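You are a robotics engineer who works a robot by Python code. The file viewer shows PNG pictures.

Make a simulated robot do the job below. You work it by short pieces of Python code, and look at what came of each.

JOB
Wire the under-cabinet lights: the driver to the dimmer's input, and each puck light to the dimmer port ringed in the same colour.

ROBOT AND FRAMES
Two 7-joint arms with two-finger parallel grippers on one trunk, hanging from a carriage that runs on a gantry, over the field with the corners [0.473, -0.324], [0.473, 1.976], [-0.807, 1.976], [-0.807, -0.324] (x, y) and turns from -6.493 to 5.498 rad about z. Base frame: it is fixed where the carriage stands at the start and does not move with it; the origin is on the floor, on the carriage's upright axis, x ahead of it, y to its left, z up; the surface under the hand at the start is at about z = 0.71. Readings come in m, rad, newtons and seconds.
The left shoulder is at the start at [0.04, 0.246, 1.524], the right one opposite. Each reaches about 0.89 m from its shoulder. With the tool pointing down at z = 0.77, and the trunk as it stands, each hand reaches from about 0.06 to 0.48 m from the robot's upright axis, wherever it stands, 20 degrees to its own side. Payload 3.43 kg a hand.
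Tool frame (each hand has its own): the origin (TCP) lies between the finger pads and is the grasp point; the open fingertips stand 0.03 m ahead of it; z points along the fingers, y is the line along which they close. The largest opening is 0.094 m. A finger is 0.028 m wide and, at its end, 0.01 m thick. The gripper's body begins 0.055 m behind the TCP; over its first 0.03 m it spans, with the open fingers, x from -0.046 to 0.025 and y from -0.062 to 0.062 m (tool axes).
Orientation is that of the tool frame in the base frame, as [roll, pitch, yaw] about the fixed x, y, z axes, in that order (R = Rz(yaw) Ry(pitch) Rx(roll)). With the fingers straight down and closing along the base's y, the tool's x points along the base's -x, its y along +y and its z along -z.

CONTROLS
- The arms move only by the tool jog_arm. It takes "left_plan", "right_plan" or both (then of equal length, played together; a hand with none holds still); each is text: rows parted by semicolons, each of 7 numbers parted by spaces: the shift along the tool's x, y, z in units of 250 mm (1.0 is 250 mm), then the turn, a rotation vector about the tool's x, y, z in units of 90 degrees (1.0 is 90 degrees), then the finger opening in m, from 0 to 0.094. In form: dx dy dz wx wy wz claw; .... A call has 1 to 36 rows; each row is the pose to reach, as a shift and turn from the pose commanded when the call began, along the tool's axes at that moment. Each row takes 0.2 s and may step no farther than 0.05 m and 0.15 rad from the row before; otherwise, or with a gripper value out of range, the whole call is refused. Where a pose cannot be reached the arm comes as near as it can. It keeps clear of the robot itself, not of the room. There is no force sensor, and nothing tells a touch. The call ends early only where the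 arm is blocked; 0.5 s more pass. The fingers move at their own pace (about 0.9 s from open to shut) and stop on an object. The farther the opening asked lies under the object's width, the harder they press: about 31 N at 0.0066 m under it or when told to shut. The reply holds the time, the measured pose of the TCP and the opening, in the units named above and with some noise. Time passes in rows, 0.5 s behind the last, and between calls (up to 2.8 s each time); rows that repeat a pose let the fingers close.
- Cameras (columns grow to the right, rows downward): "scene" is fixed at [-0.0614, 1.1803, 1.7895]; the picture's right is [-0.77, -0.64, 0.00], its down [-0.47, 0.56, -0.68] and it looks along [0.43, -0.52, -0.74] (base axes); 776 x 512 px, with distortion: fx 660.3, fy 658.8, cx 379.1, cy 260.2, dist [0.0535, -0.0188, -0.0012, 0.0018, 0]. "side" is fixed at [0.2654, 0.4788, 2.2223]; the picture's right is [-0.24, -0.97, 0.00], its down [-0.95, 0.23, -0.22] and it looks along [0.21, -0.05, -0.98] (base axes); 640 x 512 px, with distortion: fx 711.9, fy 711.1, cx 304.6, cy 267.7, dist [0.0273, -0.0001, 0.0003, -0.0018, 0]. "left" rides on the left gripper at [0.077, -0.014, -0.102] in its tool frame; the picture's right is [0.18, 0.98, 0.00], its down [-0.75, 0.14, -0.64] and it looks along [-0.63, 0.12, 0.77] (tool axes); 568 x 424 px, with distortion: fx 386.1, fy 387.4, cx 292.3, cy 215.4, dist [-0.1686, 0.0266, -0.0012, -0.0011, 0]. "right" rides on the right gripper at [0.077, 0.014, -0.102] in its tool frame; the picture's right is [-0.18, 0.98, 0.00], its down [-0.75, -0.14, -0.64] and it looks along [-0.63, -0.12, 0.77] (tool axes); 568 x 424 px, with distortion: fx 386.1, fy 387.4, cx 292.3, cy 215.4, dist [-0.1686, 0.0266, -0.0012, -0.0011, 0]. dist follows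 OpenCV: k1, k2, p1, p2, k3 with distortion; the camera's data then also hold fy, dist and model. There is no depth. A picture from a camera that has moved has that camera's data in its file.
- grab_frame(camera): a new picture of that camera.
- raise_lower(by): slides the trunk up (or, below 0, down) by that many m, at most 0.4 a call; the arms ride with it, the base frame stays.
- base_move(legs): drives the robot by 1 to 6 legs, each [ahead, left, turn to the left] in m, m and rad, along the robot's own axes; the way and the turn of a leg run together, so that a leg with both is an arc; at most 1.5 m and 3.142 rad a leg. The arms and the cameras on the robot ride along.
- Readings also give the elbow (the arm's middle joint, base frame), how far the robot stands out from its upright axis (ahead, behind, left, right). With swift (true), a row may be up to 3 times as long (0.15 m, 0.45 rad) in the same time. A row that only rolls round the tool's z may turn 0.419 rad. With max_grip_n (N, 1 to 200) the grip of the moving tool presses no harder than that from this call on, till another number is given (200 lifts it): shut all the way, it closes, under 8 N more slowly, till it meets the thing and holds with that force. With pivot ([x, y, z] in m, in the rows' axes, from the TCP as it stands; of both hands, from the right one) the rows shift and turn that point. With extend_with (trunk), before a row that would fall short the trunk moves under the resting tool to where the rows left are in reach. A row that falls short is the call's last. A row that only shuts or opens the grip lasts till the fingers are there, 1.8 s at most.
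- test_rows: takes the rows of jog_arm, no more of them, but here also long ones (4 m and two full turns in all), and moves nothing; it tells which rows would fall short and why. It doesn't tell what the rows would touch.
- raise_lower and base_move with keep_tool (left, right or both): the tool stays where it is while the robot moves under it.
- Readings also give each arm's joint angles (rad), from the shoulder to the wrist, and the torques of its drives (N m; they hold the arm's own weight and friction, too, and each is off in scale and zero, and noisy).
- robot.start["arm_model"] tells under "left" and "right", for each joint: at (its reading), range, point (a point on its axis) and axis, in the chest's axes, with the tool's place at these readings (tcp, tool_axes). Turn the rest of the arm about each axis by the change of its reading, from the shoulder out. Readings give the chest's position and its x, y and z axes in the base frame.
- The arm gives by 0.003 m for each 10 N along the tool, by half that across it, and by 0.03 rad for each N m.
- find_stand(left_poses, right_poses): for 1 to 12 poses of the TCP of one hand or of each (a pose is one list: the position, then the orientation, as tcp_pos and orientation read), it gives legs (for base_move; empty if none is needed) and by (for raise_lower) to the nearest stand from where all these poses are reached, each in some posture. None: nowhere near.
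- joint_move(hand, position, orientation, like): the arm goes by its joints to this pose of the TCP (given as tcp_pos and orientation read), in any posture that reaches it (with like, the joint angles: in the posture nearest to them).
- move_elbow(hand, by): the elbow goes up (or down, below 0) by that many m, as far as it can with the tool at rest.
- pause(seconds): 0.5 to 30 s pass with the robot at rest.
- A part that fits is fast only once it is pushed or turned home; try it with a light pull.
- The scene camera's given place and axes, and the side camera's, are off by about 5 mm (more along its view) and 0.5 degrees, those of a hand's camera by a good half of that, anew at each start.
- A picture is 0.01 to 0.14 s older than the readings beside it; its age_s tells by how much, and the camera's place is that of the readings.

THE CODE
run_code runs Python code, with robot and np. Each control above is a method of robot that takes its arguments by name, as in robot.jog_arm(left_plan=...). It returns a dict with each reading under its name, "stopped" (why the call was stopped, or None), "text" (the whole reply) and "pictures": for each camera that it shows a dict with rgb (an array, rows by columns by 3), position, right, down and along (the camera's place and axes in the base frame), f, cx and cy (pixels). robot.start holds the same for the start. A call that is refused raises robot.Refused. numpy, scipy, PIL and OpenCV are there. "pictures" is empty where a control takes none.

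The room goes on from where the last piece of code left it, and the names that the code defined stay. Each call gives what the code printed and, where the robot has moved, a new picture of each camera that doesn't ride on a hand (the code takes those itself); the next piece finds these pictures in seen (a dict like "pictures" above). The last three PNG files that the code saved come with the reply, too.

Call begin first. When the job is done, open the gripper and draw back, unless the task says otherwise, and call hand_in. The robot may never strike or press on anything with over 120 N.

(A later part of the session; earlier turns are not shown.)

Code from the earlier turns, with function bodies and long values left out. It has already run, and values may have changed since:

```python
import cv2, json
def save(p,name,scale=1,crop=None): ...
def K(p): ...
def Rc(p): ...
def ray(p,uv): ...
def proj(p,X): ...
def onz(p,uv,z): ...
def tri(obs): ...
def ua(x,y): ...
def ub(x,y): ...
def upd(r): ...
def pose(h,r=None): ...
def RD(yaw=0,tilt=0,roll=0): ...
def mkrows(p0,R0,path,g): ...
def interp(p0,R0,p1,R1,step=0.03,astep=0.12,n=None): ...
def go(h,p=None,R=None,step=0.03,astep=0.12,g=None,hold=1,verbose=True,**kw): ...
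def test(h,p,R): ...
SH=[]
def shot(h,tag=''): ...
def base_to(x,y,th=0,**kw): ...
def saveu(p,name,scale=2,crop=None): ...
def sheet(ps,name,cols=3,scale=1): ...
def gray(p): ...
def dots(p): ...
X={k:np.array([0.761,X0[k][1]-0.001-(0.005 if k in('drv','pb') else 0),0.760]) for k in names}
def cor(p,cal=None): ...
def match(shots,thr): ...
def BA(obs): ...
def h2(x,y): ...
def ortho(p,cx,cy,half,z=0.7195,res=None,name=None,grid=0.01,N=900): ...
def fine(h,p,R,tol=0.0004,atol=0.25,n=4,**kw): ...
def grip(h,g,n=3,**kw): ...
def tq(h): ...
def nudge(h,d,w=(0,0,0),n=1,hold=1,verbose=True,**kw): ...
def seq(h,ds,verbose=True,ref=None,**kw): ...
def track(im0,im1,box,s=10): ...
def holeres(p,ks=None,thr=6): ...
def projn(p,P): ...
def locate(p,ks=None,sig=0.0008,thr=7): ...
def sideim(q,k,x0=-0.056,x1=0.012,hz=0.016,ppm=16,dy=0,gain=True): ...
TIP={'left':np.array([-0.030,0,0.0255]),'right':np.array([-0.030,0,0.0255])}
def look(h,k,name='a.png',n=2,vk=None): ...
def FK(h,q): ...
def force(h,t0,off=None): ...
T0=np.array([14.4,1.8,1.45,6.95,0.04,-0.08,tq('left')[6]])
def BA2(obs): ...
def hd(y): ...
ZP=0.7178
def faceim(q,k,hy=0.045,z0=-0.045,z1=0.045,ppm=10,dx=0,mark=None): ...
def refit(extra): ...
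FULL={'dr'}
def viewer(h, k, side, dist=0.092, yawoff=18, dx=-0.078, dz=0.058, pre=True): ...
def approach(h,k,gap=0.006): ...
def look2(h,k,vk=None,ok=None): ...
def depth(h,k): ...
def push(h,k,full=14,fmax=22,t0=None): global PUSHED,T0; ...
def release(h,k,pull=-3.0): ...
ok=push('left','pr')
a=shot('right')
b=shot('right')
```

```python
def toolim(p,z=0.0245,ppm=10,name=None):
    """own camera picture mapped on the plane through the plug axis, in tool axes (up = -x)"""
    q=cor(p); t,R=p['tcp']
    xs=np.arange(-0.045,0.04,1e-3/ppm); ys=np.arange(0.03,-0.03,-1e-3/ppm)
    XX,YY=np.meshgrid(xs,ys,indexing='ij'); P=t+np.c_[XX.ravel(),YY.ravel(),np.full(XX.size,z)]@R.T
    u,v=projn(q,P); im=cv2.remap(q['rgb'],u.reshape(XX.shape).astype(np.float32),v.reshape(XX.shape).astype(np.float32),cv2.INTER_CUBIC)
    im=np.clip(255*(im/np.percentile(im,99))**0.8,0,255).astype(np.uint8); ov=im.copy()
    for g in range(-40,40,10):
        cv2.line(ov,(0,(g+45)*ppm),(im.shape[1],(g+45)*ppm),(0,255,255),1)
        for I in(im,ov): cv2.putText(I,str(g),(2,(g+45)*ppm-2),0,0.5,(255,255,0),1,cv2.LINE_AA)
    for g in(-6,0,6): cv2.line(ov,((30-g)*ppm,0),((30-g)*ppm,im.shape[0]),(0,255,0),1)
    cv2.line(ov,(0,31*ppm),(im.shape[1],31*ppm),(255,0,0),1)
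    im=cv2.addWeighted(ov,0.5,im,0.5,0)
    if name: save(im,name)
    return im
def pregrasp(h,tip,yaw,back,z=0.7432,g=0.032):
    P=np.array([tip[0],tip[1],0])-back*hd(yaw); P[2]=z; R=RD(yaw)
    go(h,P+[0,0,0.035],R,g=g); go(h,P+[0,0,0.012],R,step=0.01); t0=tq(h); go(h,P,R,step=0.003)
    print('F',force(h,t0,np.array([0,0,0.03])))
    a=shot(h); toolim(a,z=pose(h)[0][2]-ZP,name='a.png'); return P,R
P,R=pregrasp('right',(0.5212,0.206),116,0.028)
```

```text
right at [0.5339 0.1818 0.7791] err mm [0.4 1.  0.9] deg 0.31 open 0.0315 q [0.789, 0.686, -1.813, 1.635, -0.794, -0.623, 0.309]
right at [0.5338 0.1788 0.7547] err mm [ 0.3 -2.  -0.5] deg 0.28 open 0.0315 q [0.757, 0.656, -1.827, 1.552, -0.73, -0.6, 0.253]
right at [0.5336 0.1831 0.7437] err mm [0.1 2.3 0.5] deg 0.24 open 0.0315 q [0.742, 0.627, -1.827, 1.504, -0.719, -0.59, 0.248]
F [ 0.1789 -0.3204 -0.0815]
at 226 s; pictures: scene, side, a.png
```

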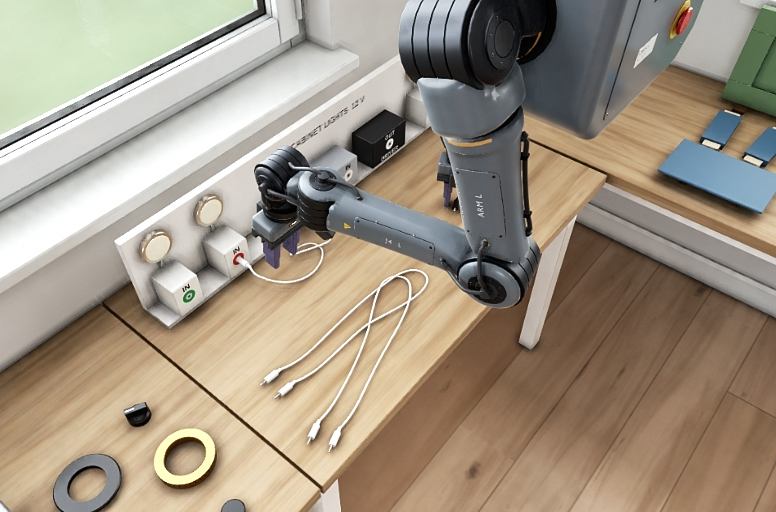

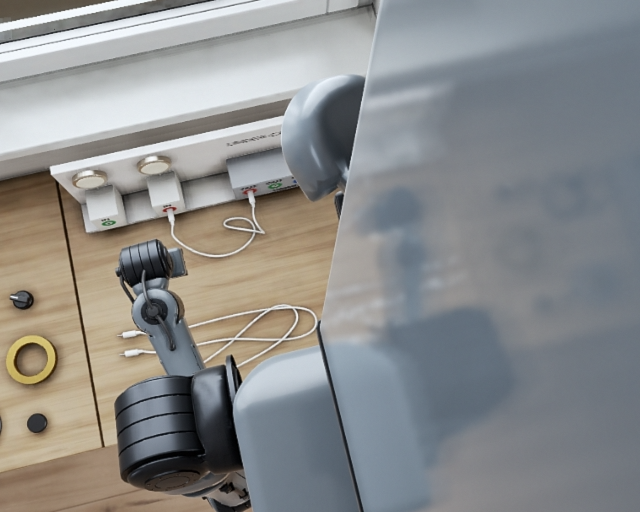

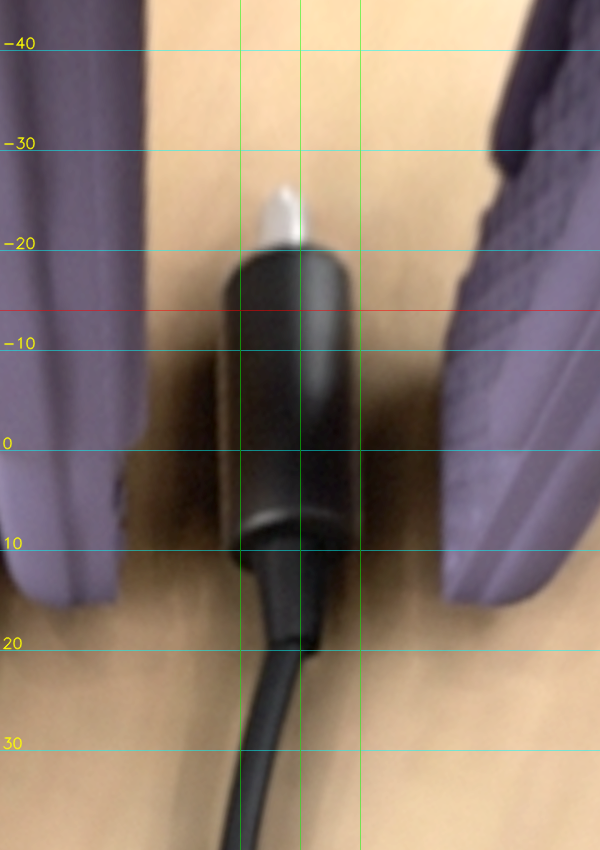

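```python
nudge('right',list(-0.001*hd(116)+[0,0,-0.0005]))
grip('right',0.0)
go('right',P+[0,0,0.04],R,step=0.01)
a=shot('right')
lf=[s for s in SH if s['hand']=='left' and s['tag']=='cal'][-1]
sheet([toolim(a,z=0.025),toolim(lf,z=0.0232),toolim(a,z=0.030),toolim(lf,z=0.030)],'a.png',4,0.8)
```

```text
cmd [ 0.4 -0.9 -0.5] got [ 0.3 -1.2 -0.2] rot [0. 0. 0.] at [0.5339 0.1819 0.7435] tq [13.15  3.6   5.6   4.78  0.    0.21]
right opening 0.0121 [0.5339 0.1818 0.7434]
right at [0.5329 0.1796 0.7827] err mm [-0.6 -1.2 -0.5] deg 0.26 open 0.0121 q [0.799, 0.693, -1.817, 1.651, -0.813, -0.623, 0.332]
at 229 s; pictures: scene, side, a.png
```

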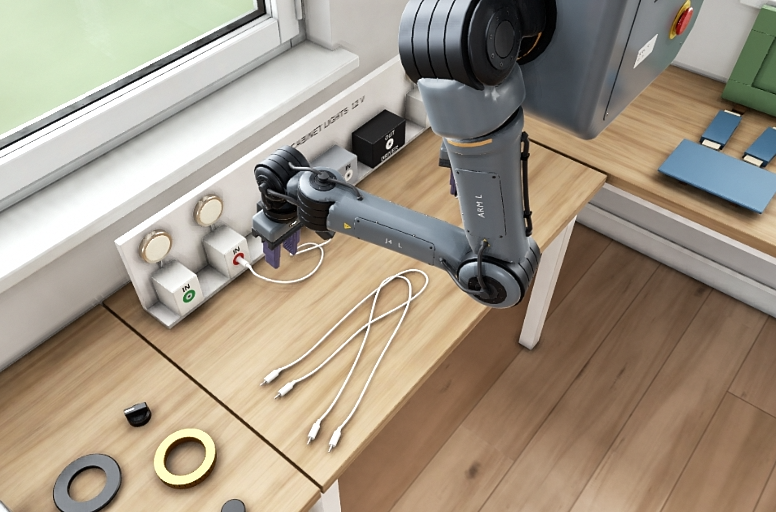

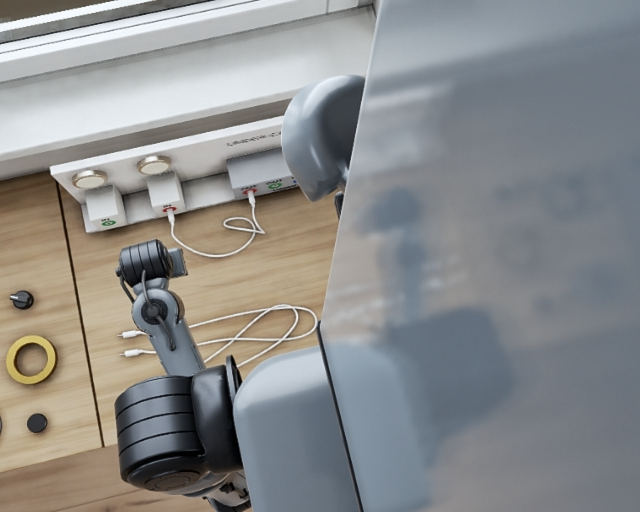

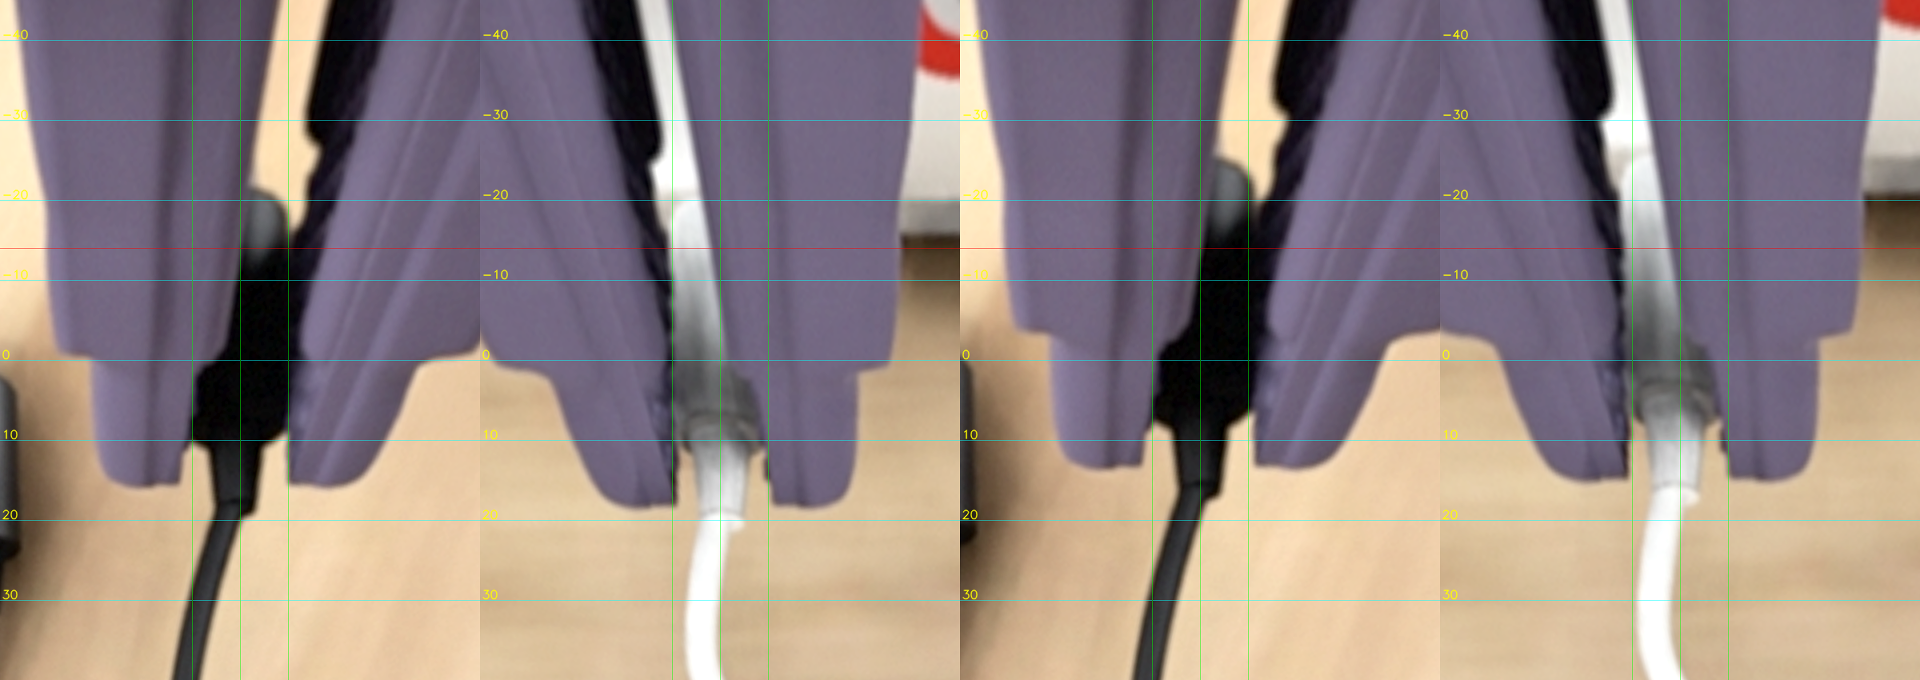

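```python
TIP['right']=np.array([-0.0275,0.0004,0.025])
go('right',[0.58,0.16,0.84],RD(70),step=0.015,astep=0.08)
go('right',[0.66,0.14,0.83],RD(15),step=0.015,astep=0.08)
go('right',[0.70,0.115,0.80],RD(0),step=0.015,astep=0.08)
e=[shot('right')]
go('left',[0.60,0.45,0.92],RD(-40,30),g=0.094)
test('left',X['drv']+[-0.078,0.092,0.058],RD(-72,45))
save(e[0],'a.png',2)
```

```text
right at [0.5788 0.162  0.8411] err mm [-1.2  2.   1.1] deg 0.28 open 0.0121 q [0.784, 0.78, -1.564, 1.724, -1.044, -0.607, 1.114]
right at [0.6597 0.1378 0.8296] err mm [-0.3 -2.2 -0.4] deg 0.24 open 0.012 q [0.74, 0.693, -1.344, 1.428, -1.101, -0.545, 1.836]
right at [0.7011 0.1158 0.8   ] err mm [1.1 0.8 0. ] deg 0.14 open 0.012 q [0.738, 0.597, -1.293, 1.145, -1.038, -0.489, 1.88]
left at [0.6009 0.4524 0.9183] err mm [ 0.9  2.4 -1.7] deg 0.28 open 0.094 q [-0.412, -0.04, -0.222, 2.019, -0.326, -1.147, -0.201]
every row is in reach
at 239 s; pictures: scene, side, a.png
```

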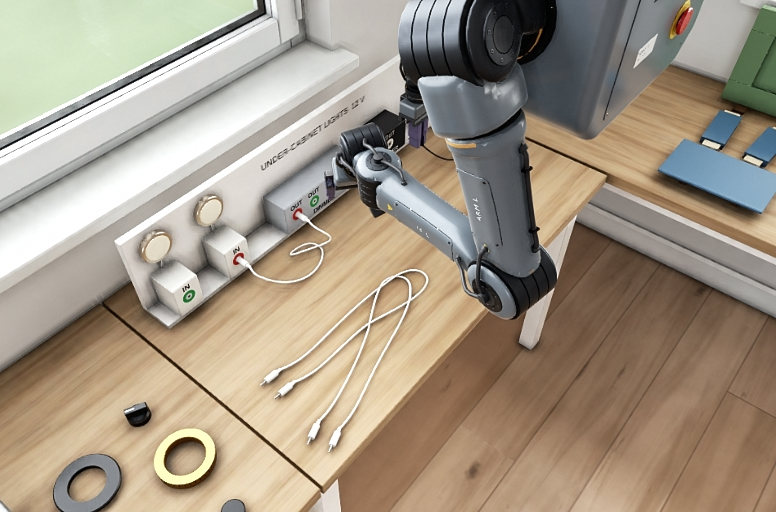

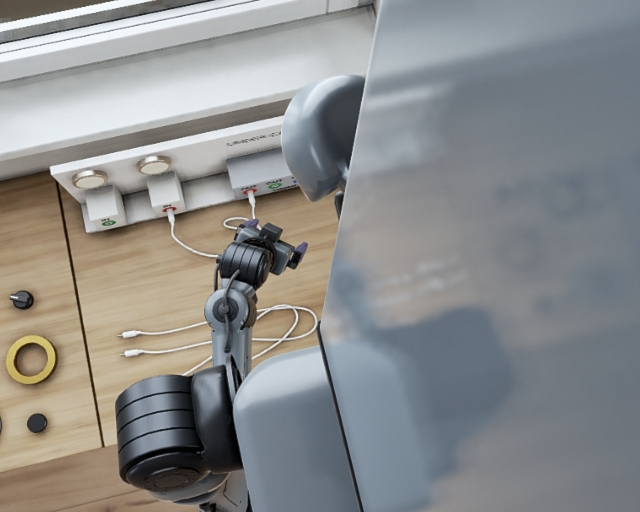

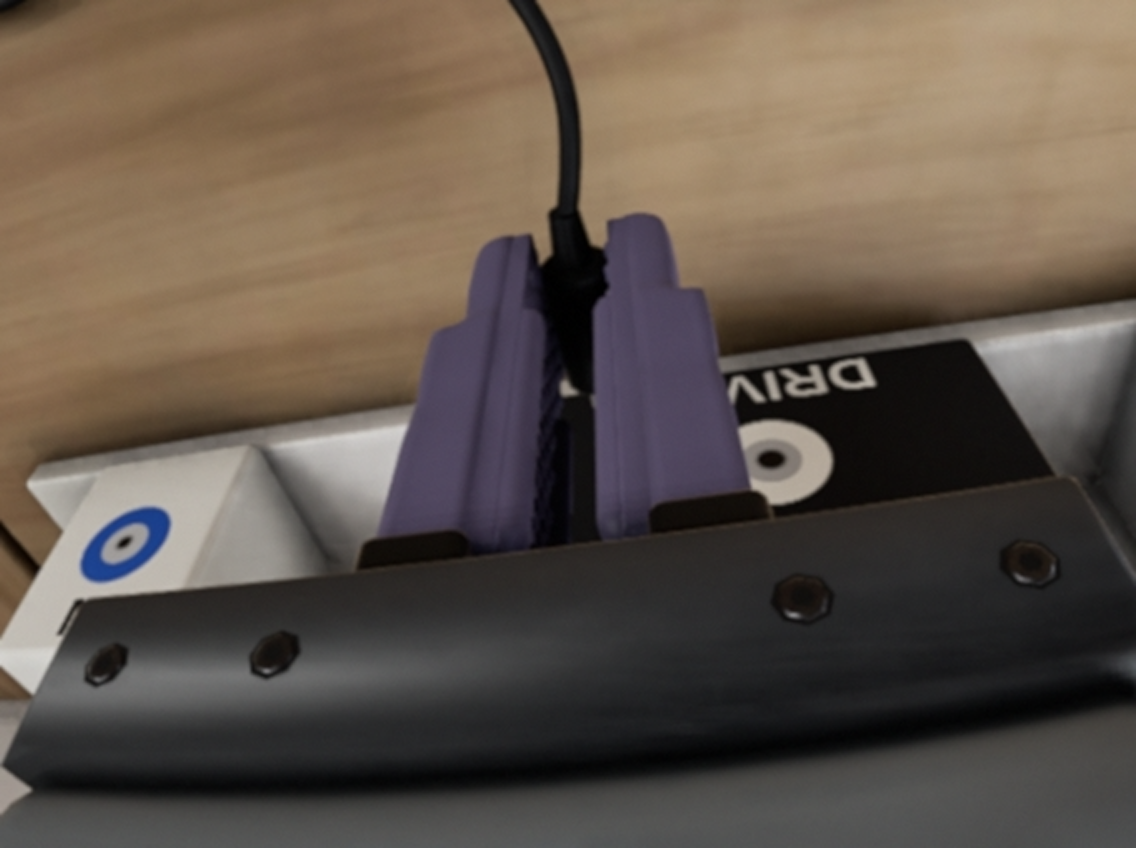

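```python
import inspect
def faceim(q,k,hy=0.045,z0=-0.045,z1=0.045,ppm=10,dx=0,mark=None):
    ys=np.arange(hy,-hy,-1e-3/ppm); zs=np.arange(z1,z0,-1e-3/ppm)
    ZZ,YY=np.meshgrid(zs,ys,indexing='ij'); P=X[k]+np.c_[np.full(YY.size,dx),YY.ravel(),ZZ.ravel()]
    u,v=projn(q,P)
    im=cv2.remap(q['rgb'],u.reshape(YY.shape).astype(np.float32),v.reshape(YY.shape).astype(np.float32),cv2.INTER_CUBIC)
    im=np.clip(255*(im/np.percentile(im,99))**0.8,0,255).astype(np.uint8); ov=im.copy()
    c=(int(hy*1e3*ppm),int(z1*1e3*ppm))
    for g in range(-40,41,10):
        cv2.line(ov,(c[0]-g*ppm,0),(c[0]-g*ppm,im.shape[0]),(0,255,255),1); cv2.line(ov,(0,c[1]-g*ppm),(im.shape[1],c[1]-g*ppm),(0,255,255),1)
        for I in(im,ov): cv2.putText(I,str(g),(c[0]-g*ppm+2,14),0,0.5,(255,255,0),1,cv2.LINE_AA)
    for r in((7.9,14.4) if k not in('di','drv') else (3,8,15.5)): cv2.circle(ov,c,int(r*ppm),(255,160,0),1,cv2.LINE_AA)
    return cv2.addWeighted(ov,0.6,im,0.4,0)
viewer('left','drv',1)
e.append(shot('left')); refit(e)
q,d,H=locate(e[0]); save(faceim(q,'drv'),'b.png')
go('right',[0.705,0.151,0.79],RD(0),step=0.01)
approach('right','drv',gap=0.005)
tip,im,a,b=look2('right','drv')
```

```text
left at [0.6612 0.2836 0.8637] err mm [-0.4  0.6  2.8] deg 0.19 open 0.094 q [0.002, -0.166, -0.264, 1.34, -0.73, -0.782, -0.346]
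left at [0.679  0.2401 0.818 ] err mm [-2.6 -2.9 -2.9] deg 0.17 open 0.094 q [0.178, -0.164, -0.433, 1.007, -0.572, -0.569, -0.34]
rms px 0.07299714830987303 D sd [0.0006 0.0007 0.0005]
{'left': array([ 0.0012,  0.0004, -0.0056, -0.0067, -0.0006,  0.0016]), 'right': array([ 0.0008,  0.0034,  0.0038, -0.0031,  0.0014,  0.0009])}
{'pg': array([0.7597, 0.7818, 0.763 ]), 'pr': array([0.7596, 0.6517, 0.7629]), 'dr': array([0.7599, 0.4764, 0.7627]), 'dg': array([0.7598, 0.4212, 0.7627]), 'db': array([0.7598, 0.3661, 0.7627]), 'di': array([0.7598, 0.3051, 0.7628]), 'drv': array([0.7596, 0.1511, 0.7628]), 'pb': array([ 0.7591, -0.0283,  0.7629])}
right at [0.7058 0.1515 0.7898] err mm [ 0.8  0.5 -0.2] deg 0.14 open 0.012 q [0.737, 0.508, -1.297, 1.084, -1.03, -0.52, 1.892]
right at [0.7186 0.1505 0.7895] err mm [-0.5 -0.2  1.7] deg 0.55 open 0.012 q [0.75, 0.483, -1.292, 1.025, -1.018, -0.499, 1.862]
right at [0.7272 0.1514 0.7866] err mm [ 0.1  0.7 -1.2] deg 0.23 open 0.012 q [0.768, 0.45, -1.297, 0.958, -1.021, -0.485, 1.833]
own: tip-hole mm [-4.88  0.72 -1.25] corr [0. 0. 0.] [] | viewer [-0.3 -0.3  0.2] | rot [-0.09  0.06  0.21]
at 246 s; pictures: scene, side, b.png, a.png
```

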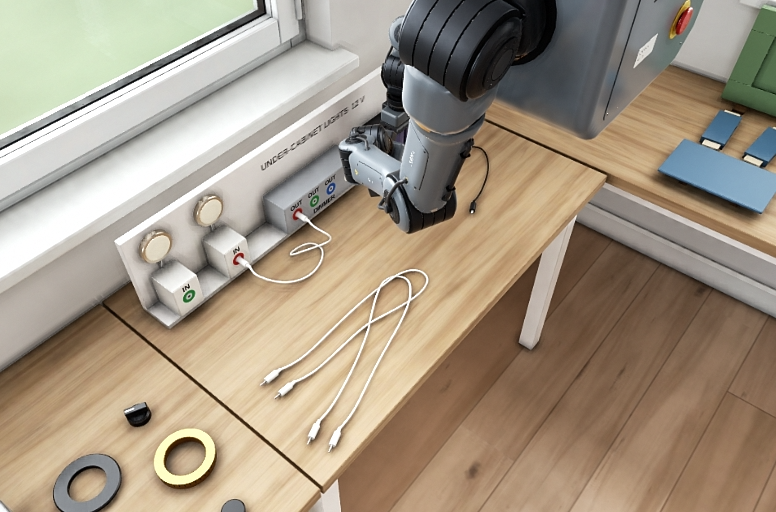

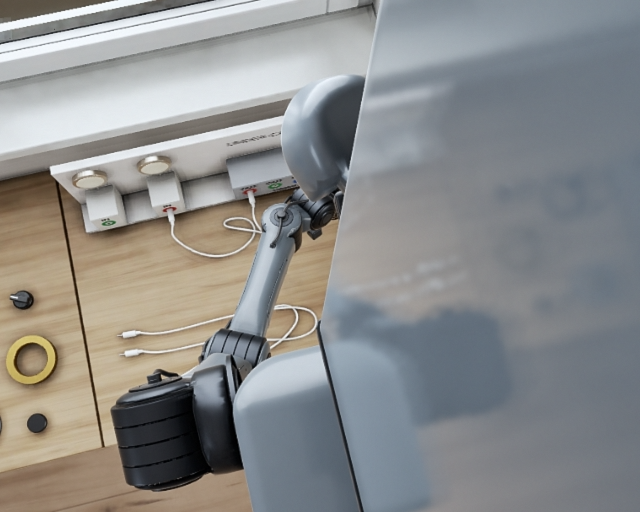

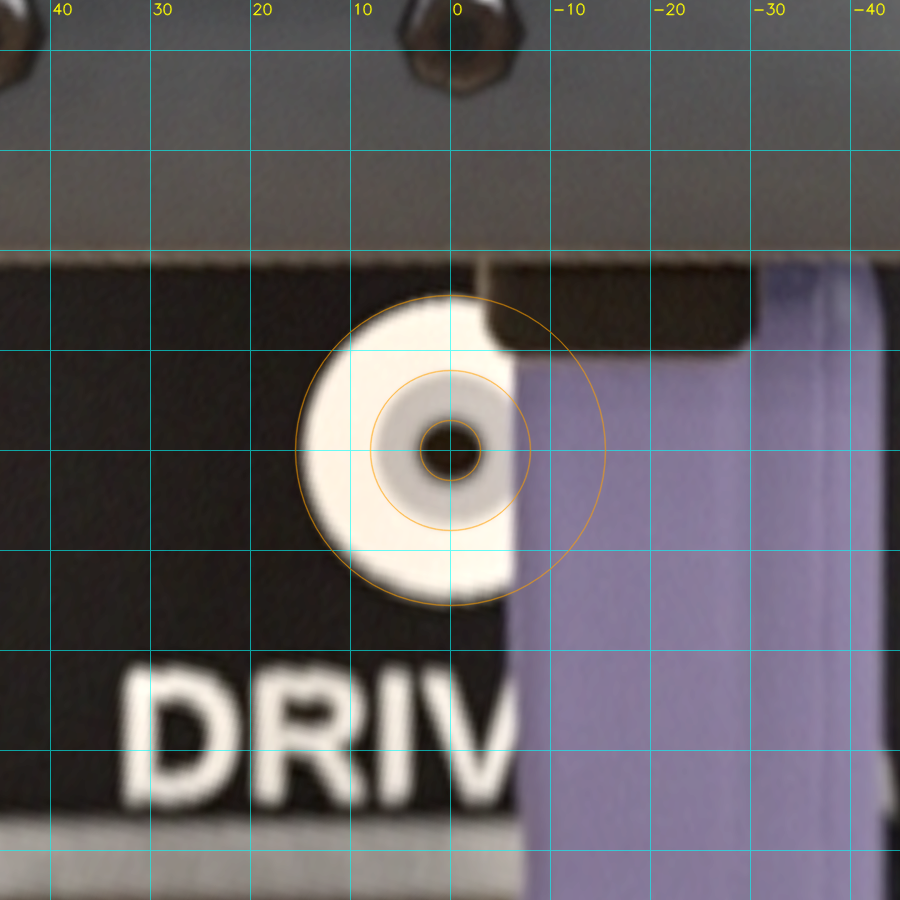

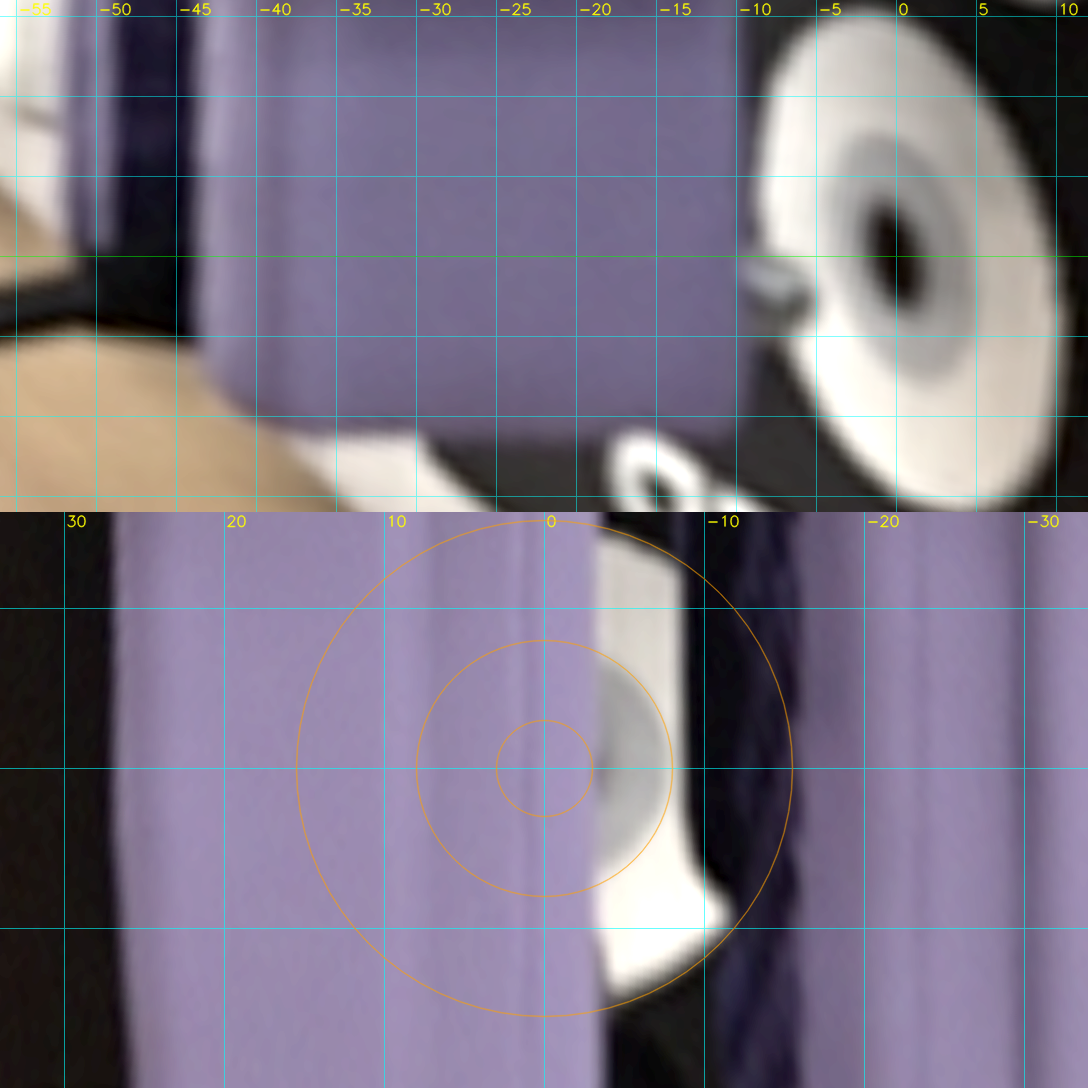

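```python
TIP['right']=np.array([-0.027,0.0004,0.0258])
nudge('right',[0.003,-0.0008,0.0022],n=3)
tip,im,a,b=look2('right','drv')
```

```text
cmd [ 3.  -0.8  2.2] got [ 1.7 -1.3  3.4] rot [0. 0. 0.] at [0.7289 0.1501 0.79  ] tq [19.49  1.86  6.45  4.35 -0.15  0.24]
own: tip-hole mm [-3.68 -0.58  1.35] corr [0. 0. 0.] [] | viewer [-0.3 -0.3  0.2] | rot [-0.09  0.06  0.21]
at 247 s; pictures: scene, side, a.png
```

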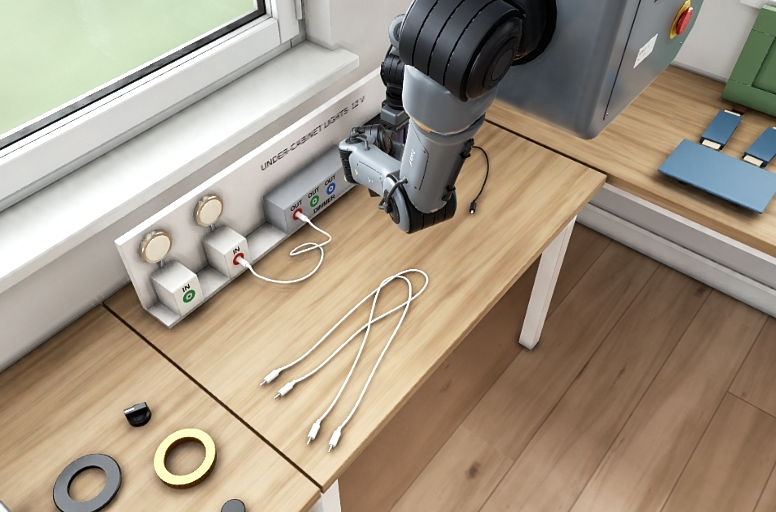

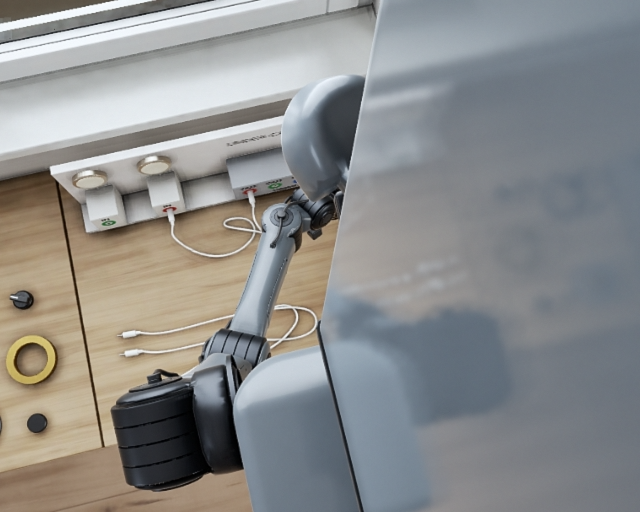

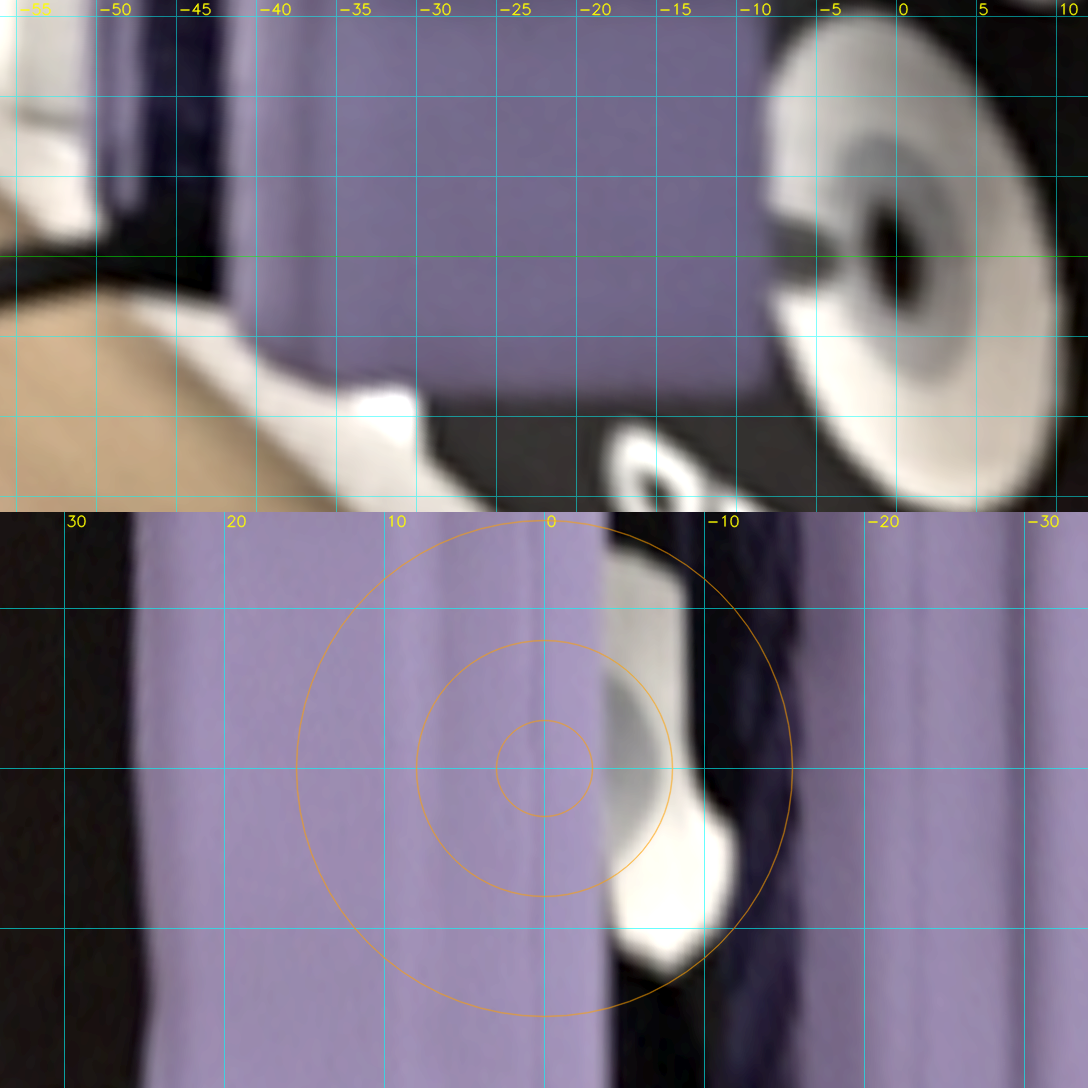

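```python
nudge('right',[0.0012,0.0007,0.0001],n=2)
tip,im,a,b=look2('right','drv')
import shutil; shutil.copy('a.png','b.png')
ok=push('right','drv',full=10); print(ok)
tip,im,a,b=look2('right','drv')
```

```text
cmd [1.2 0.7 0.1] got [ 2.9  0.9 -1.1] rot [0. 0. 0.] at [0.7318 0.151  0.7889] tq [19.3   1.85  6.4   4.32 -0.08  0.14]
own: tip-hole mm [-0.78  0.32  0.25] corr [0. 0. 0.] [] | viewer [-0.3 -0.3  0.2] | rot [-0.09  0.06  0.21]
2 depth [-0.7 -0.1  1.2] F [0.1 0.1 0.5]
4 depth [1.7 1.1 0.5] F [ 1.6 -0.2 -0.9]
6 depth [2.1 0.1 0.1] F [ 3.4  0.5 -2. ]
8 depth [2.5 0.1 0.2] F [ 5.2  0.1 -3.1]
10 depth [ 3.2 -0.7  0.7] F [ 7.1 -0.1 -3.9]
12 depth [5.3 0.6 0.6] F [ 9.6 -0.7 -5.1]
14 depth [7.6 0.8 0.8] F [ 8.9  0.2 -5.8]
16 depth [ 9.9  0.6 -0.8] F [ 9.7 -0.6 -5.8]
18 depth [10.3  0.6 -0.9] F [11.3  0.  -7.5]
20 depth [ 9.7 -0.3  0.4] F [ 16.5  -0.4 -10. ]
True
viewer: target dot not found []
own: tip-hole mm [ 9.69 -0.25  0.41] corr [0. 0. 0.] [] | viewer [0. 0. 0.] | rot [-0.09  1.2   0.26]
at 256 s; pictures: scene, side, b.png, a.png
```

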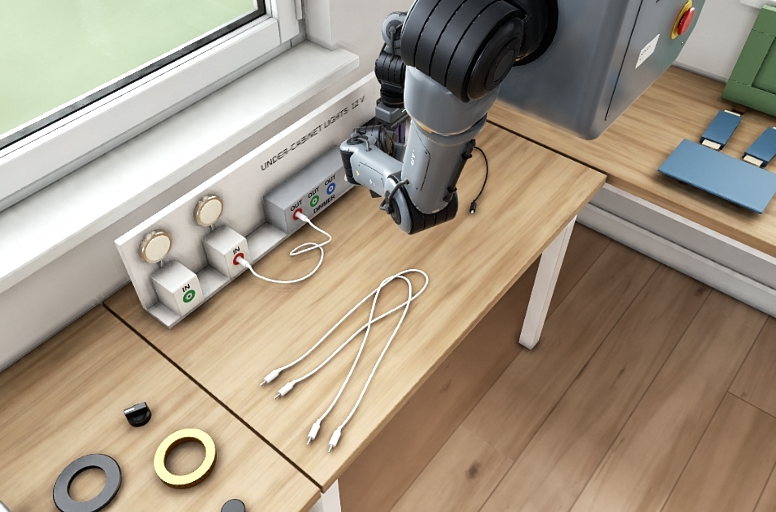

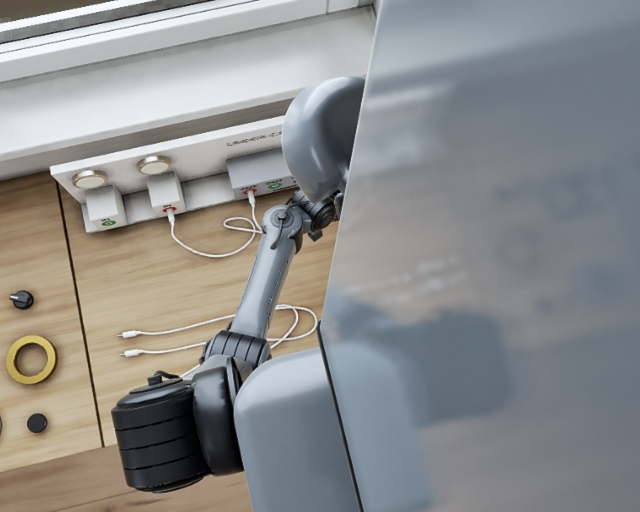

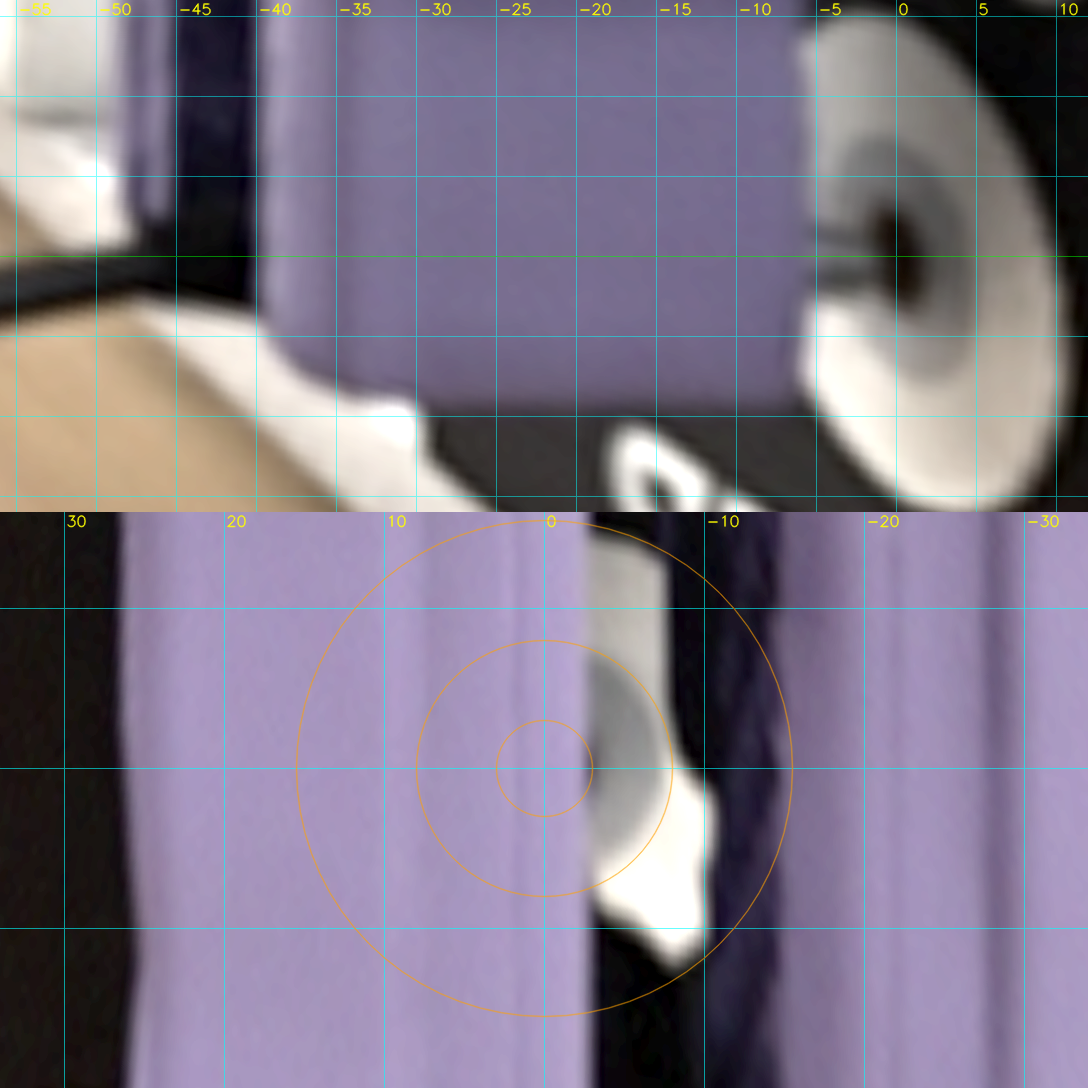

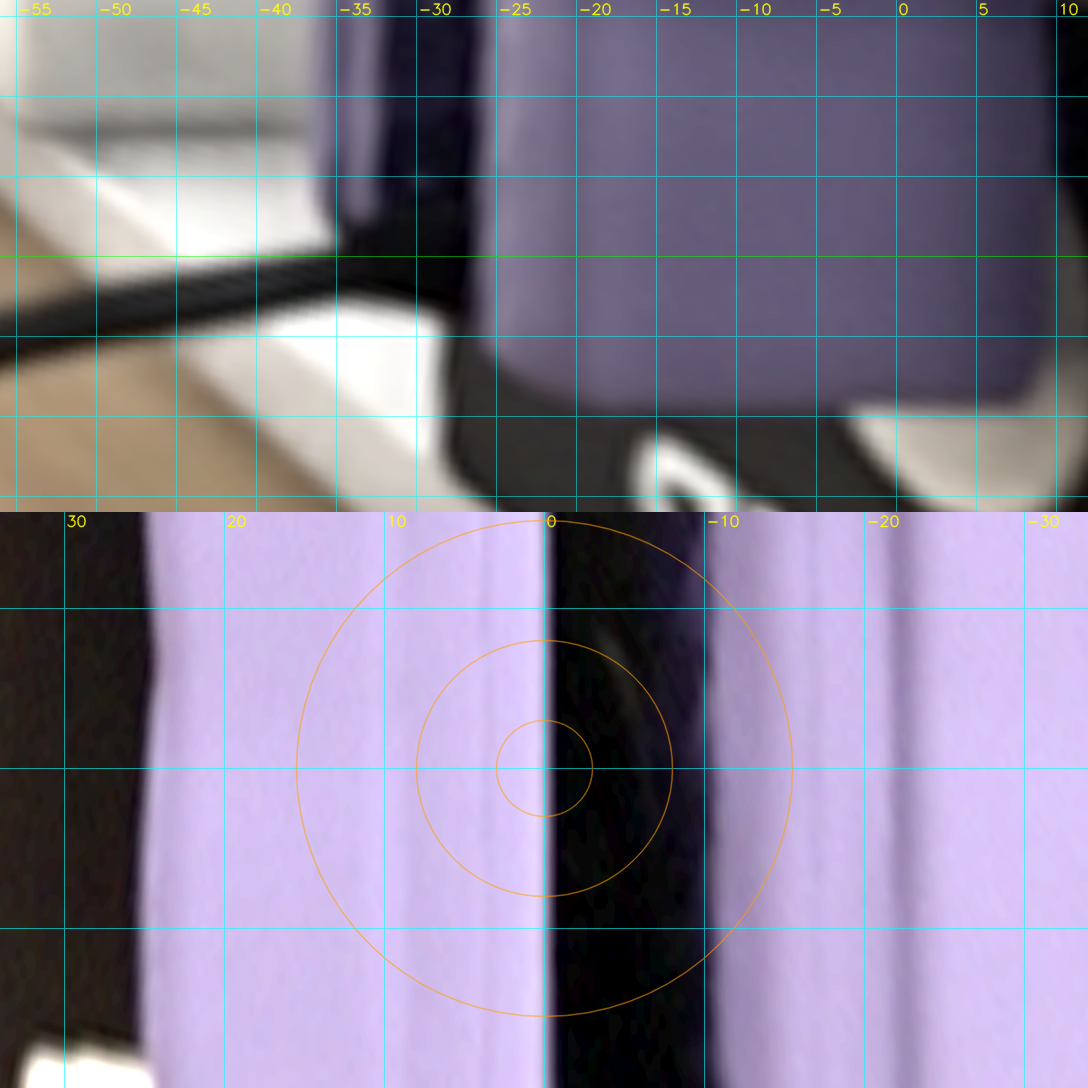

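```python
nudge('right',[0.002,0,0],n=2,verbose=False); print(depth('right','drv'),force('right',T0))
release('right','drv')
tip,im,a,b=look2('right','drv'); saveu(b,'b.png',2)
```

```text
[ 9.7621 -0.2807  0.081 ] [ 18.4961  -0.8036 -11.0092]
ease [ 9.9 -0.3  0.2] [15.5 -0.9 -9.8]
ease [ 9.8 -0.3  0.1] [12.6 -0.5 -8.1]
ease [ 9.8 -0.2  0.2] [ 9.   0.6 -5.8]
ease [ 9.8 -0.3  0.2] [ 5.3  0.  -3.4]
ease [ 9.8 -0.3  0.3] [ 2.9 -0.2 -0.9]
ease [ 9.8 -0.3  0.3] [-0.9  0.2  3.3]
ease [ 9.8 -0.3  0.4] [-3.6  0.3  5.1]
re-press [ 6.0365  0.3639 -3.6123] [ 9.7835 -0.2326  0.3055]
[ 0.2509 -0.1027  0.5648]
right opening 0.0342 [0.7423 0.1505 0.7891]
held in pull: True
viewer: target dot not found []
own: tip-hole mm [ 0.79  0.1  50.31] corr [0. 0. 0.] [] | viewer [0. 0. 0.] | rot [-0.21  0.34 -0.15]
at 267 s; pictures: scene, side, a.png, b.png
```

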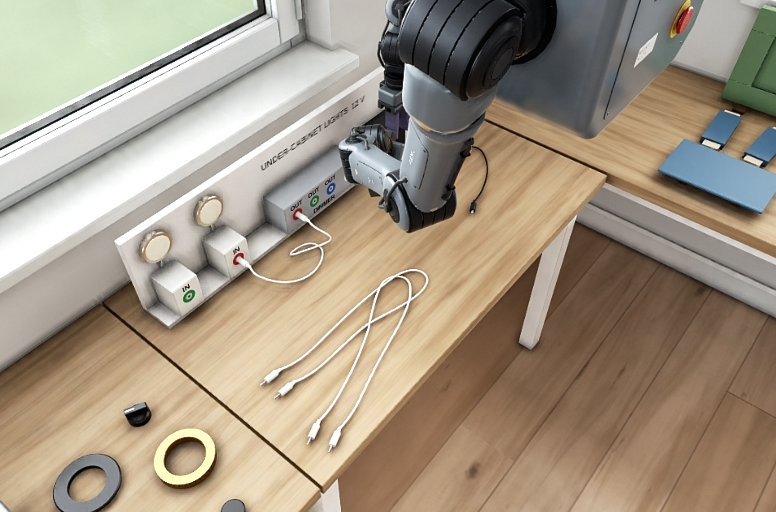

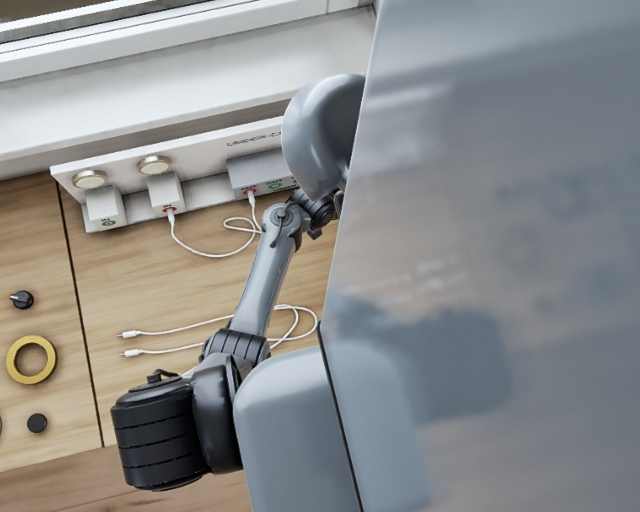

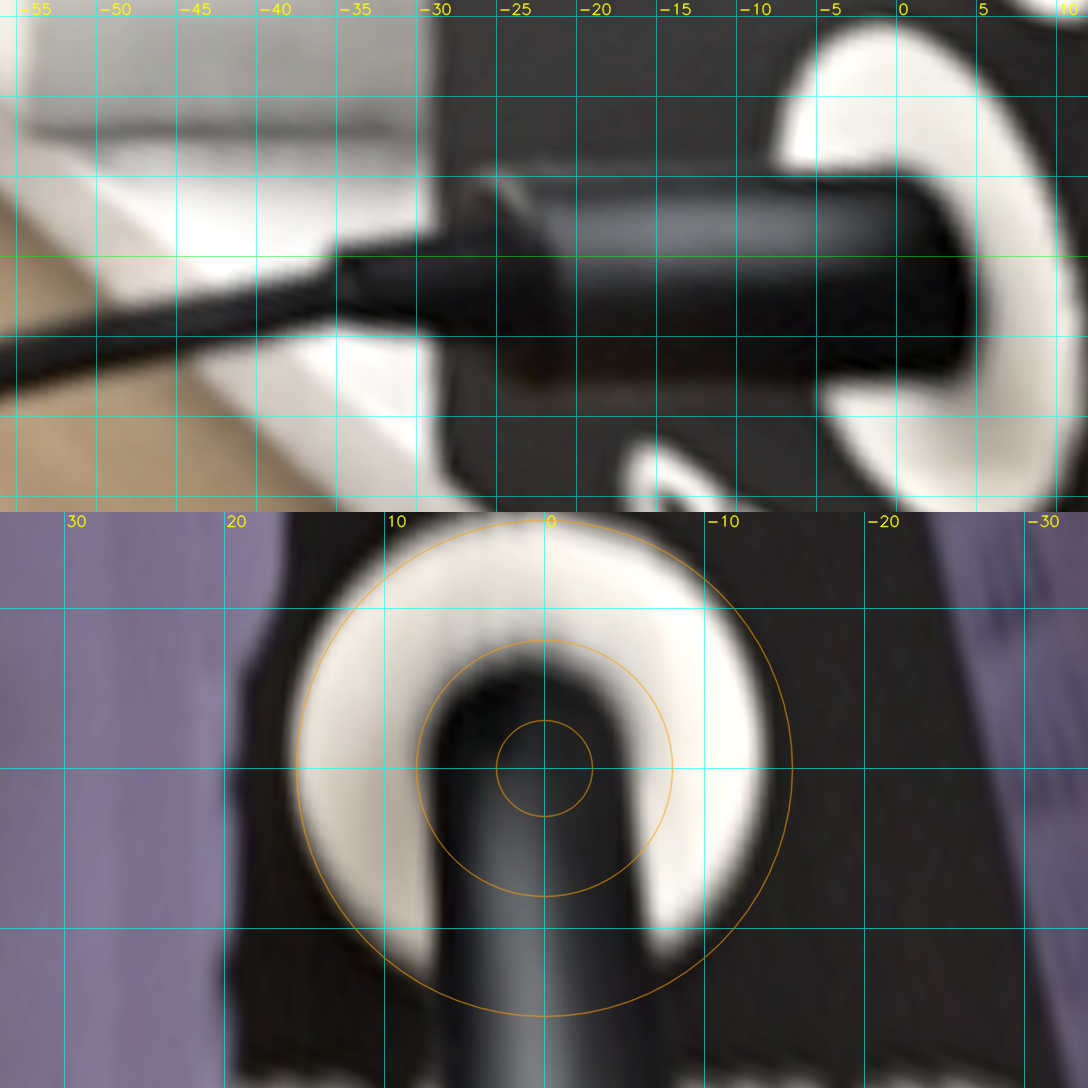

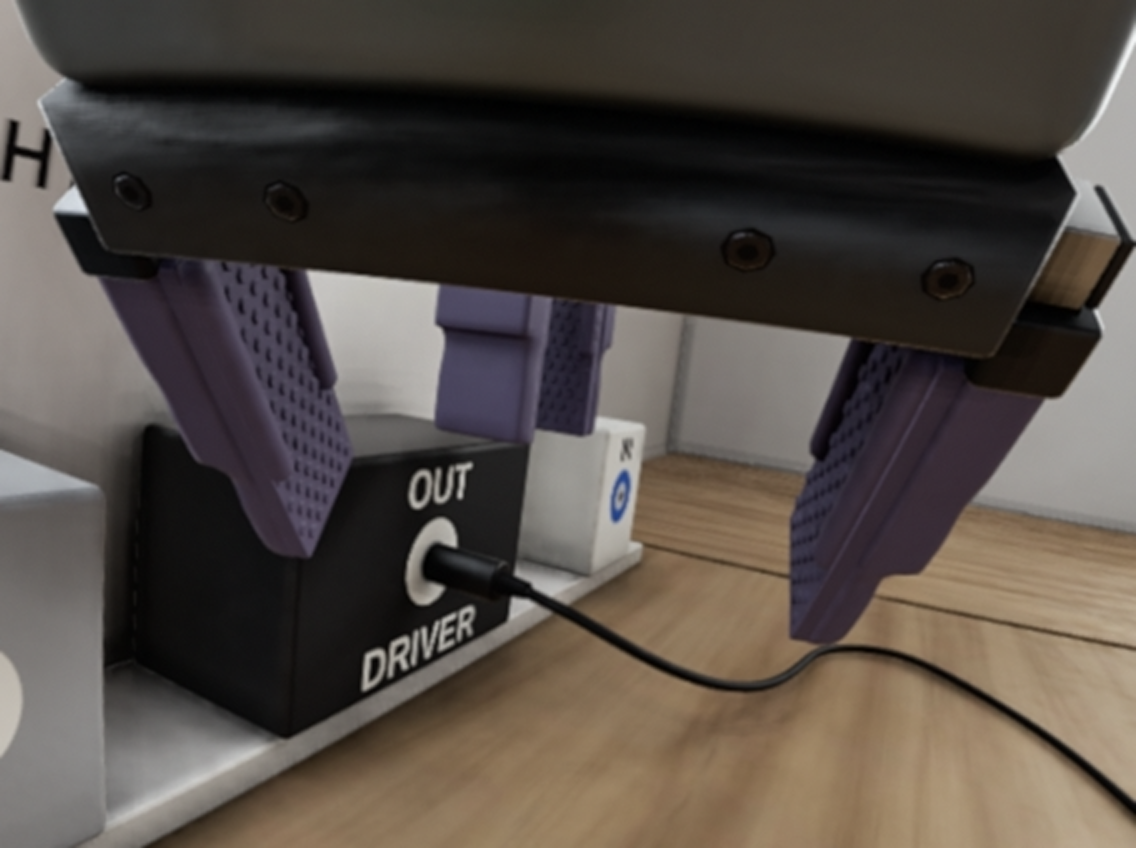

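```python
go('left',[0.62,0.40,0.90],RD(-72,45))
go('left',[0.58,0.58,0.93],RD(-40,30))
go('right',[0.64,0.15,0.87],RD(30))
go('right',[0.50,0.165,0.81],RD(116),g=0.06); a=shot('right')
ortho(cor(a),0.50,0.17,0.05,z=ZP,name='a.png')
```

```text
left at [0.619  0.3952 0.9046] err mm [-1.  -4.8  4.6] deg 0.21 open 0.094 q [-0.124, 0.087, -0.182, 1.705, -1.093, -0.733, 0.038]
left at [0.5807 0.5833 0.9291] err mm [ 0.7  3.3 -0.9] deg 0.18 open 0.094 q [-0.41, 0.206, 0.141, 2.093, -1.117, -0.927, 0.463]
right at [0.6388 0.1502 0.8673] err mm [-1.2  0.2 -2.7] deg 0.57 open 0.0342 q [0.784, 0.749, -1.37, 1.62, -1.194, -0.565, 1.738]
right at [0.5023 0.1647 0.8127] err mm [ 2.3 -0.3  2.7] deg 0.32 open 0.06 q [0.757, 0.808, -1.765, 1.82, -0.852, -0.703, 0.346]
at 275 s; pictures: scene, side, a.png
```

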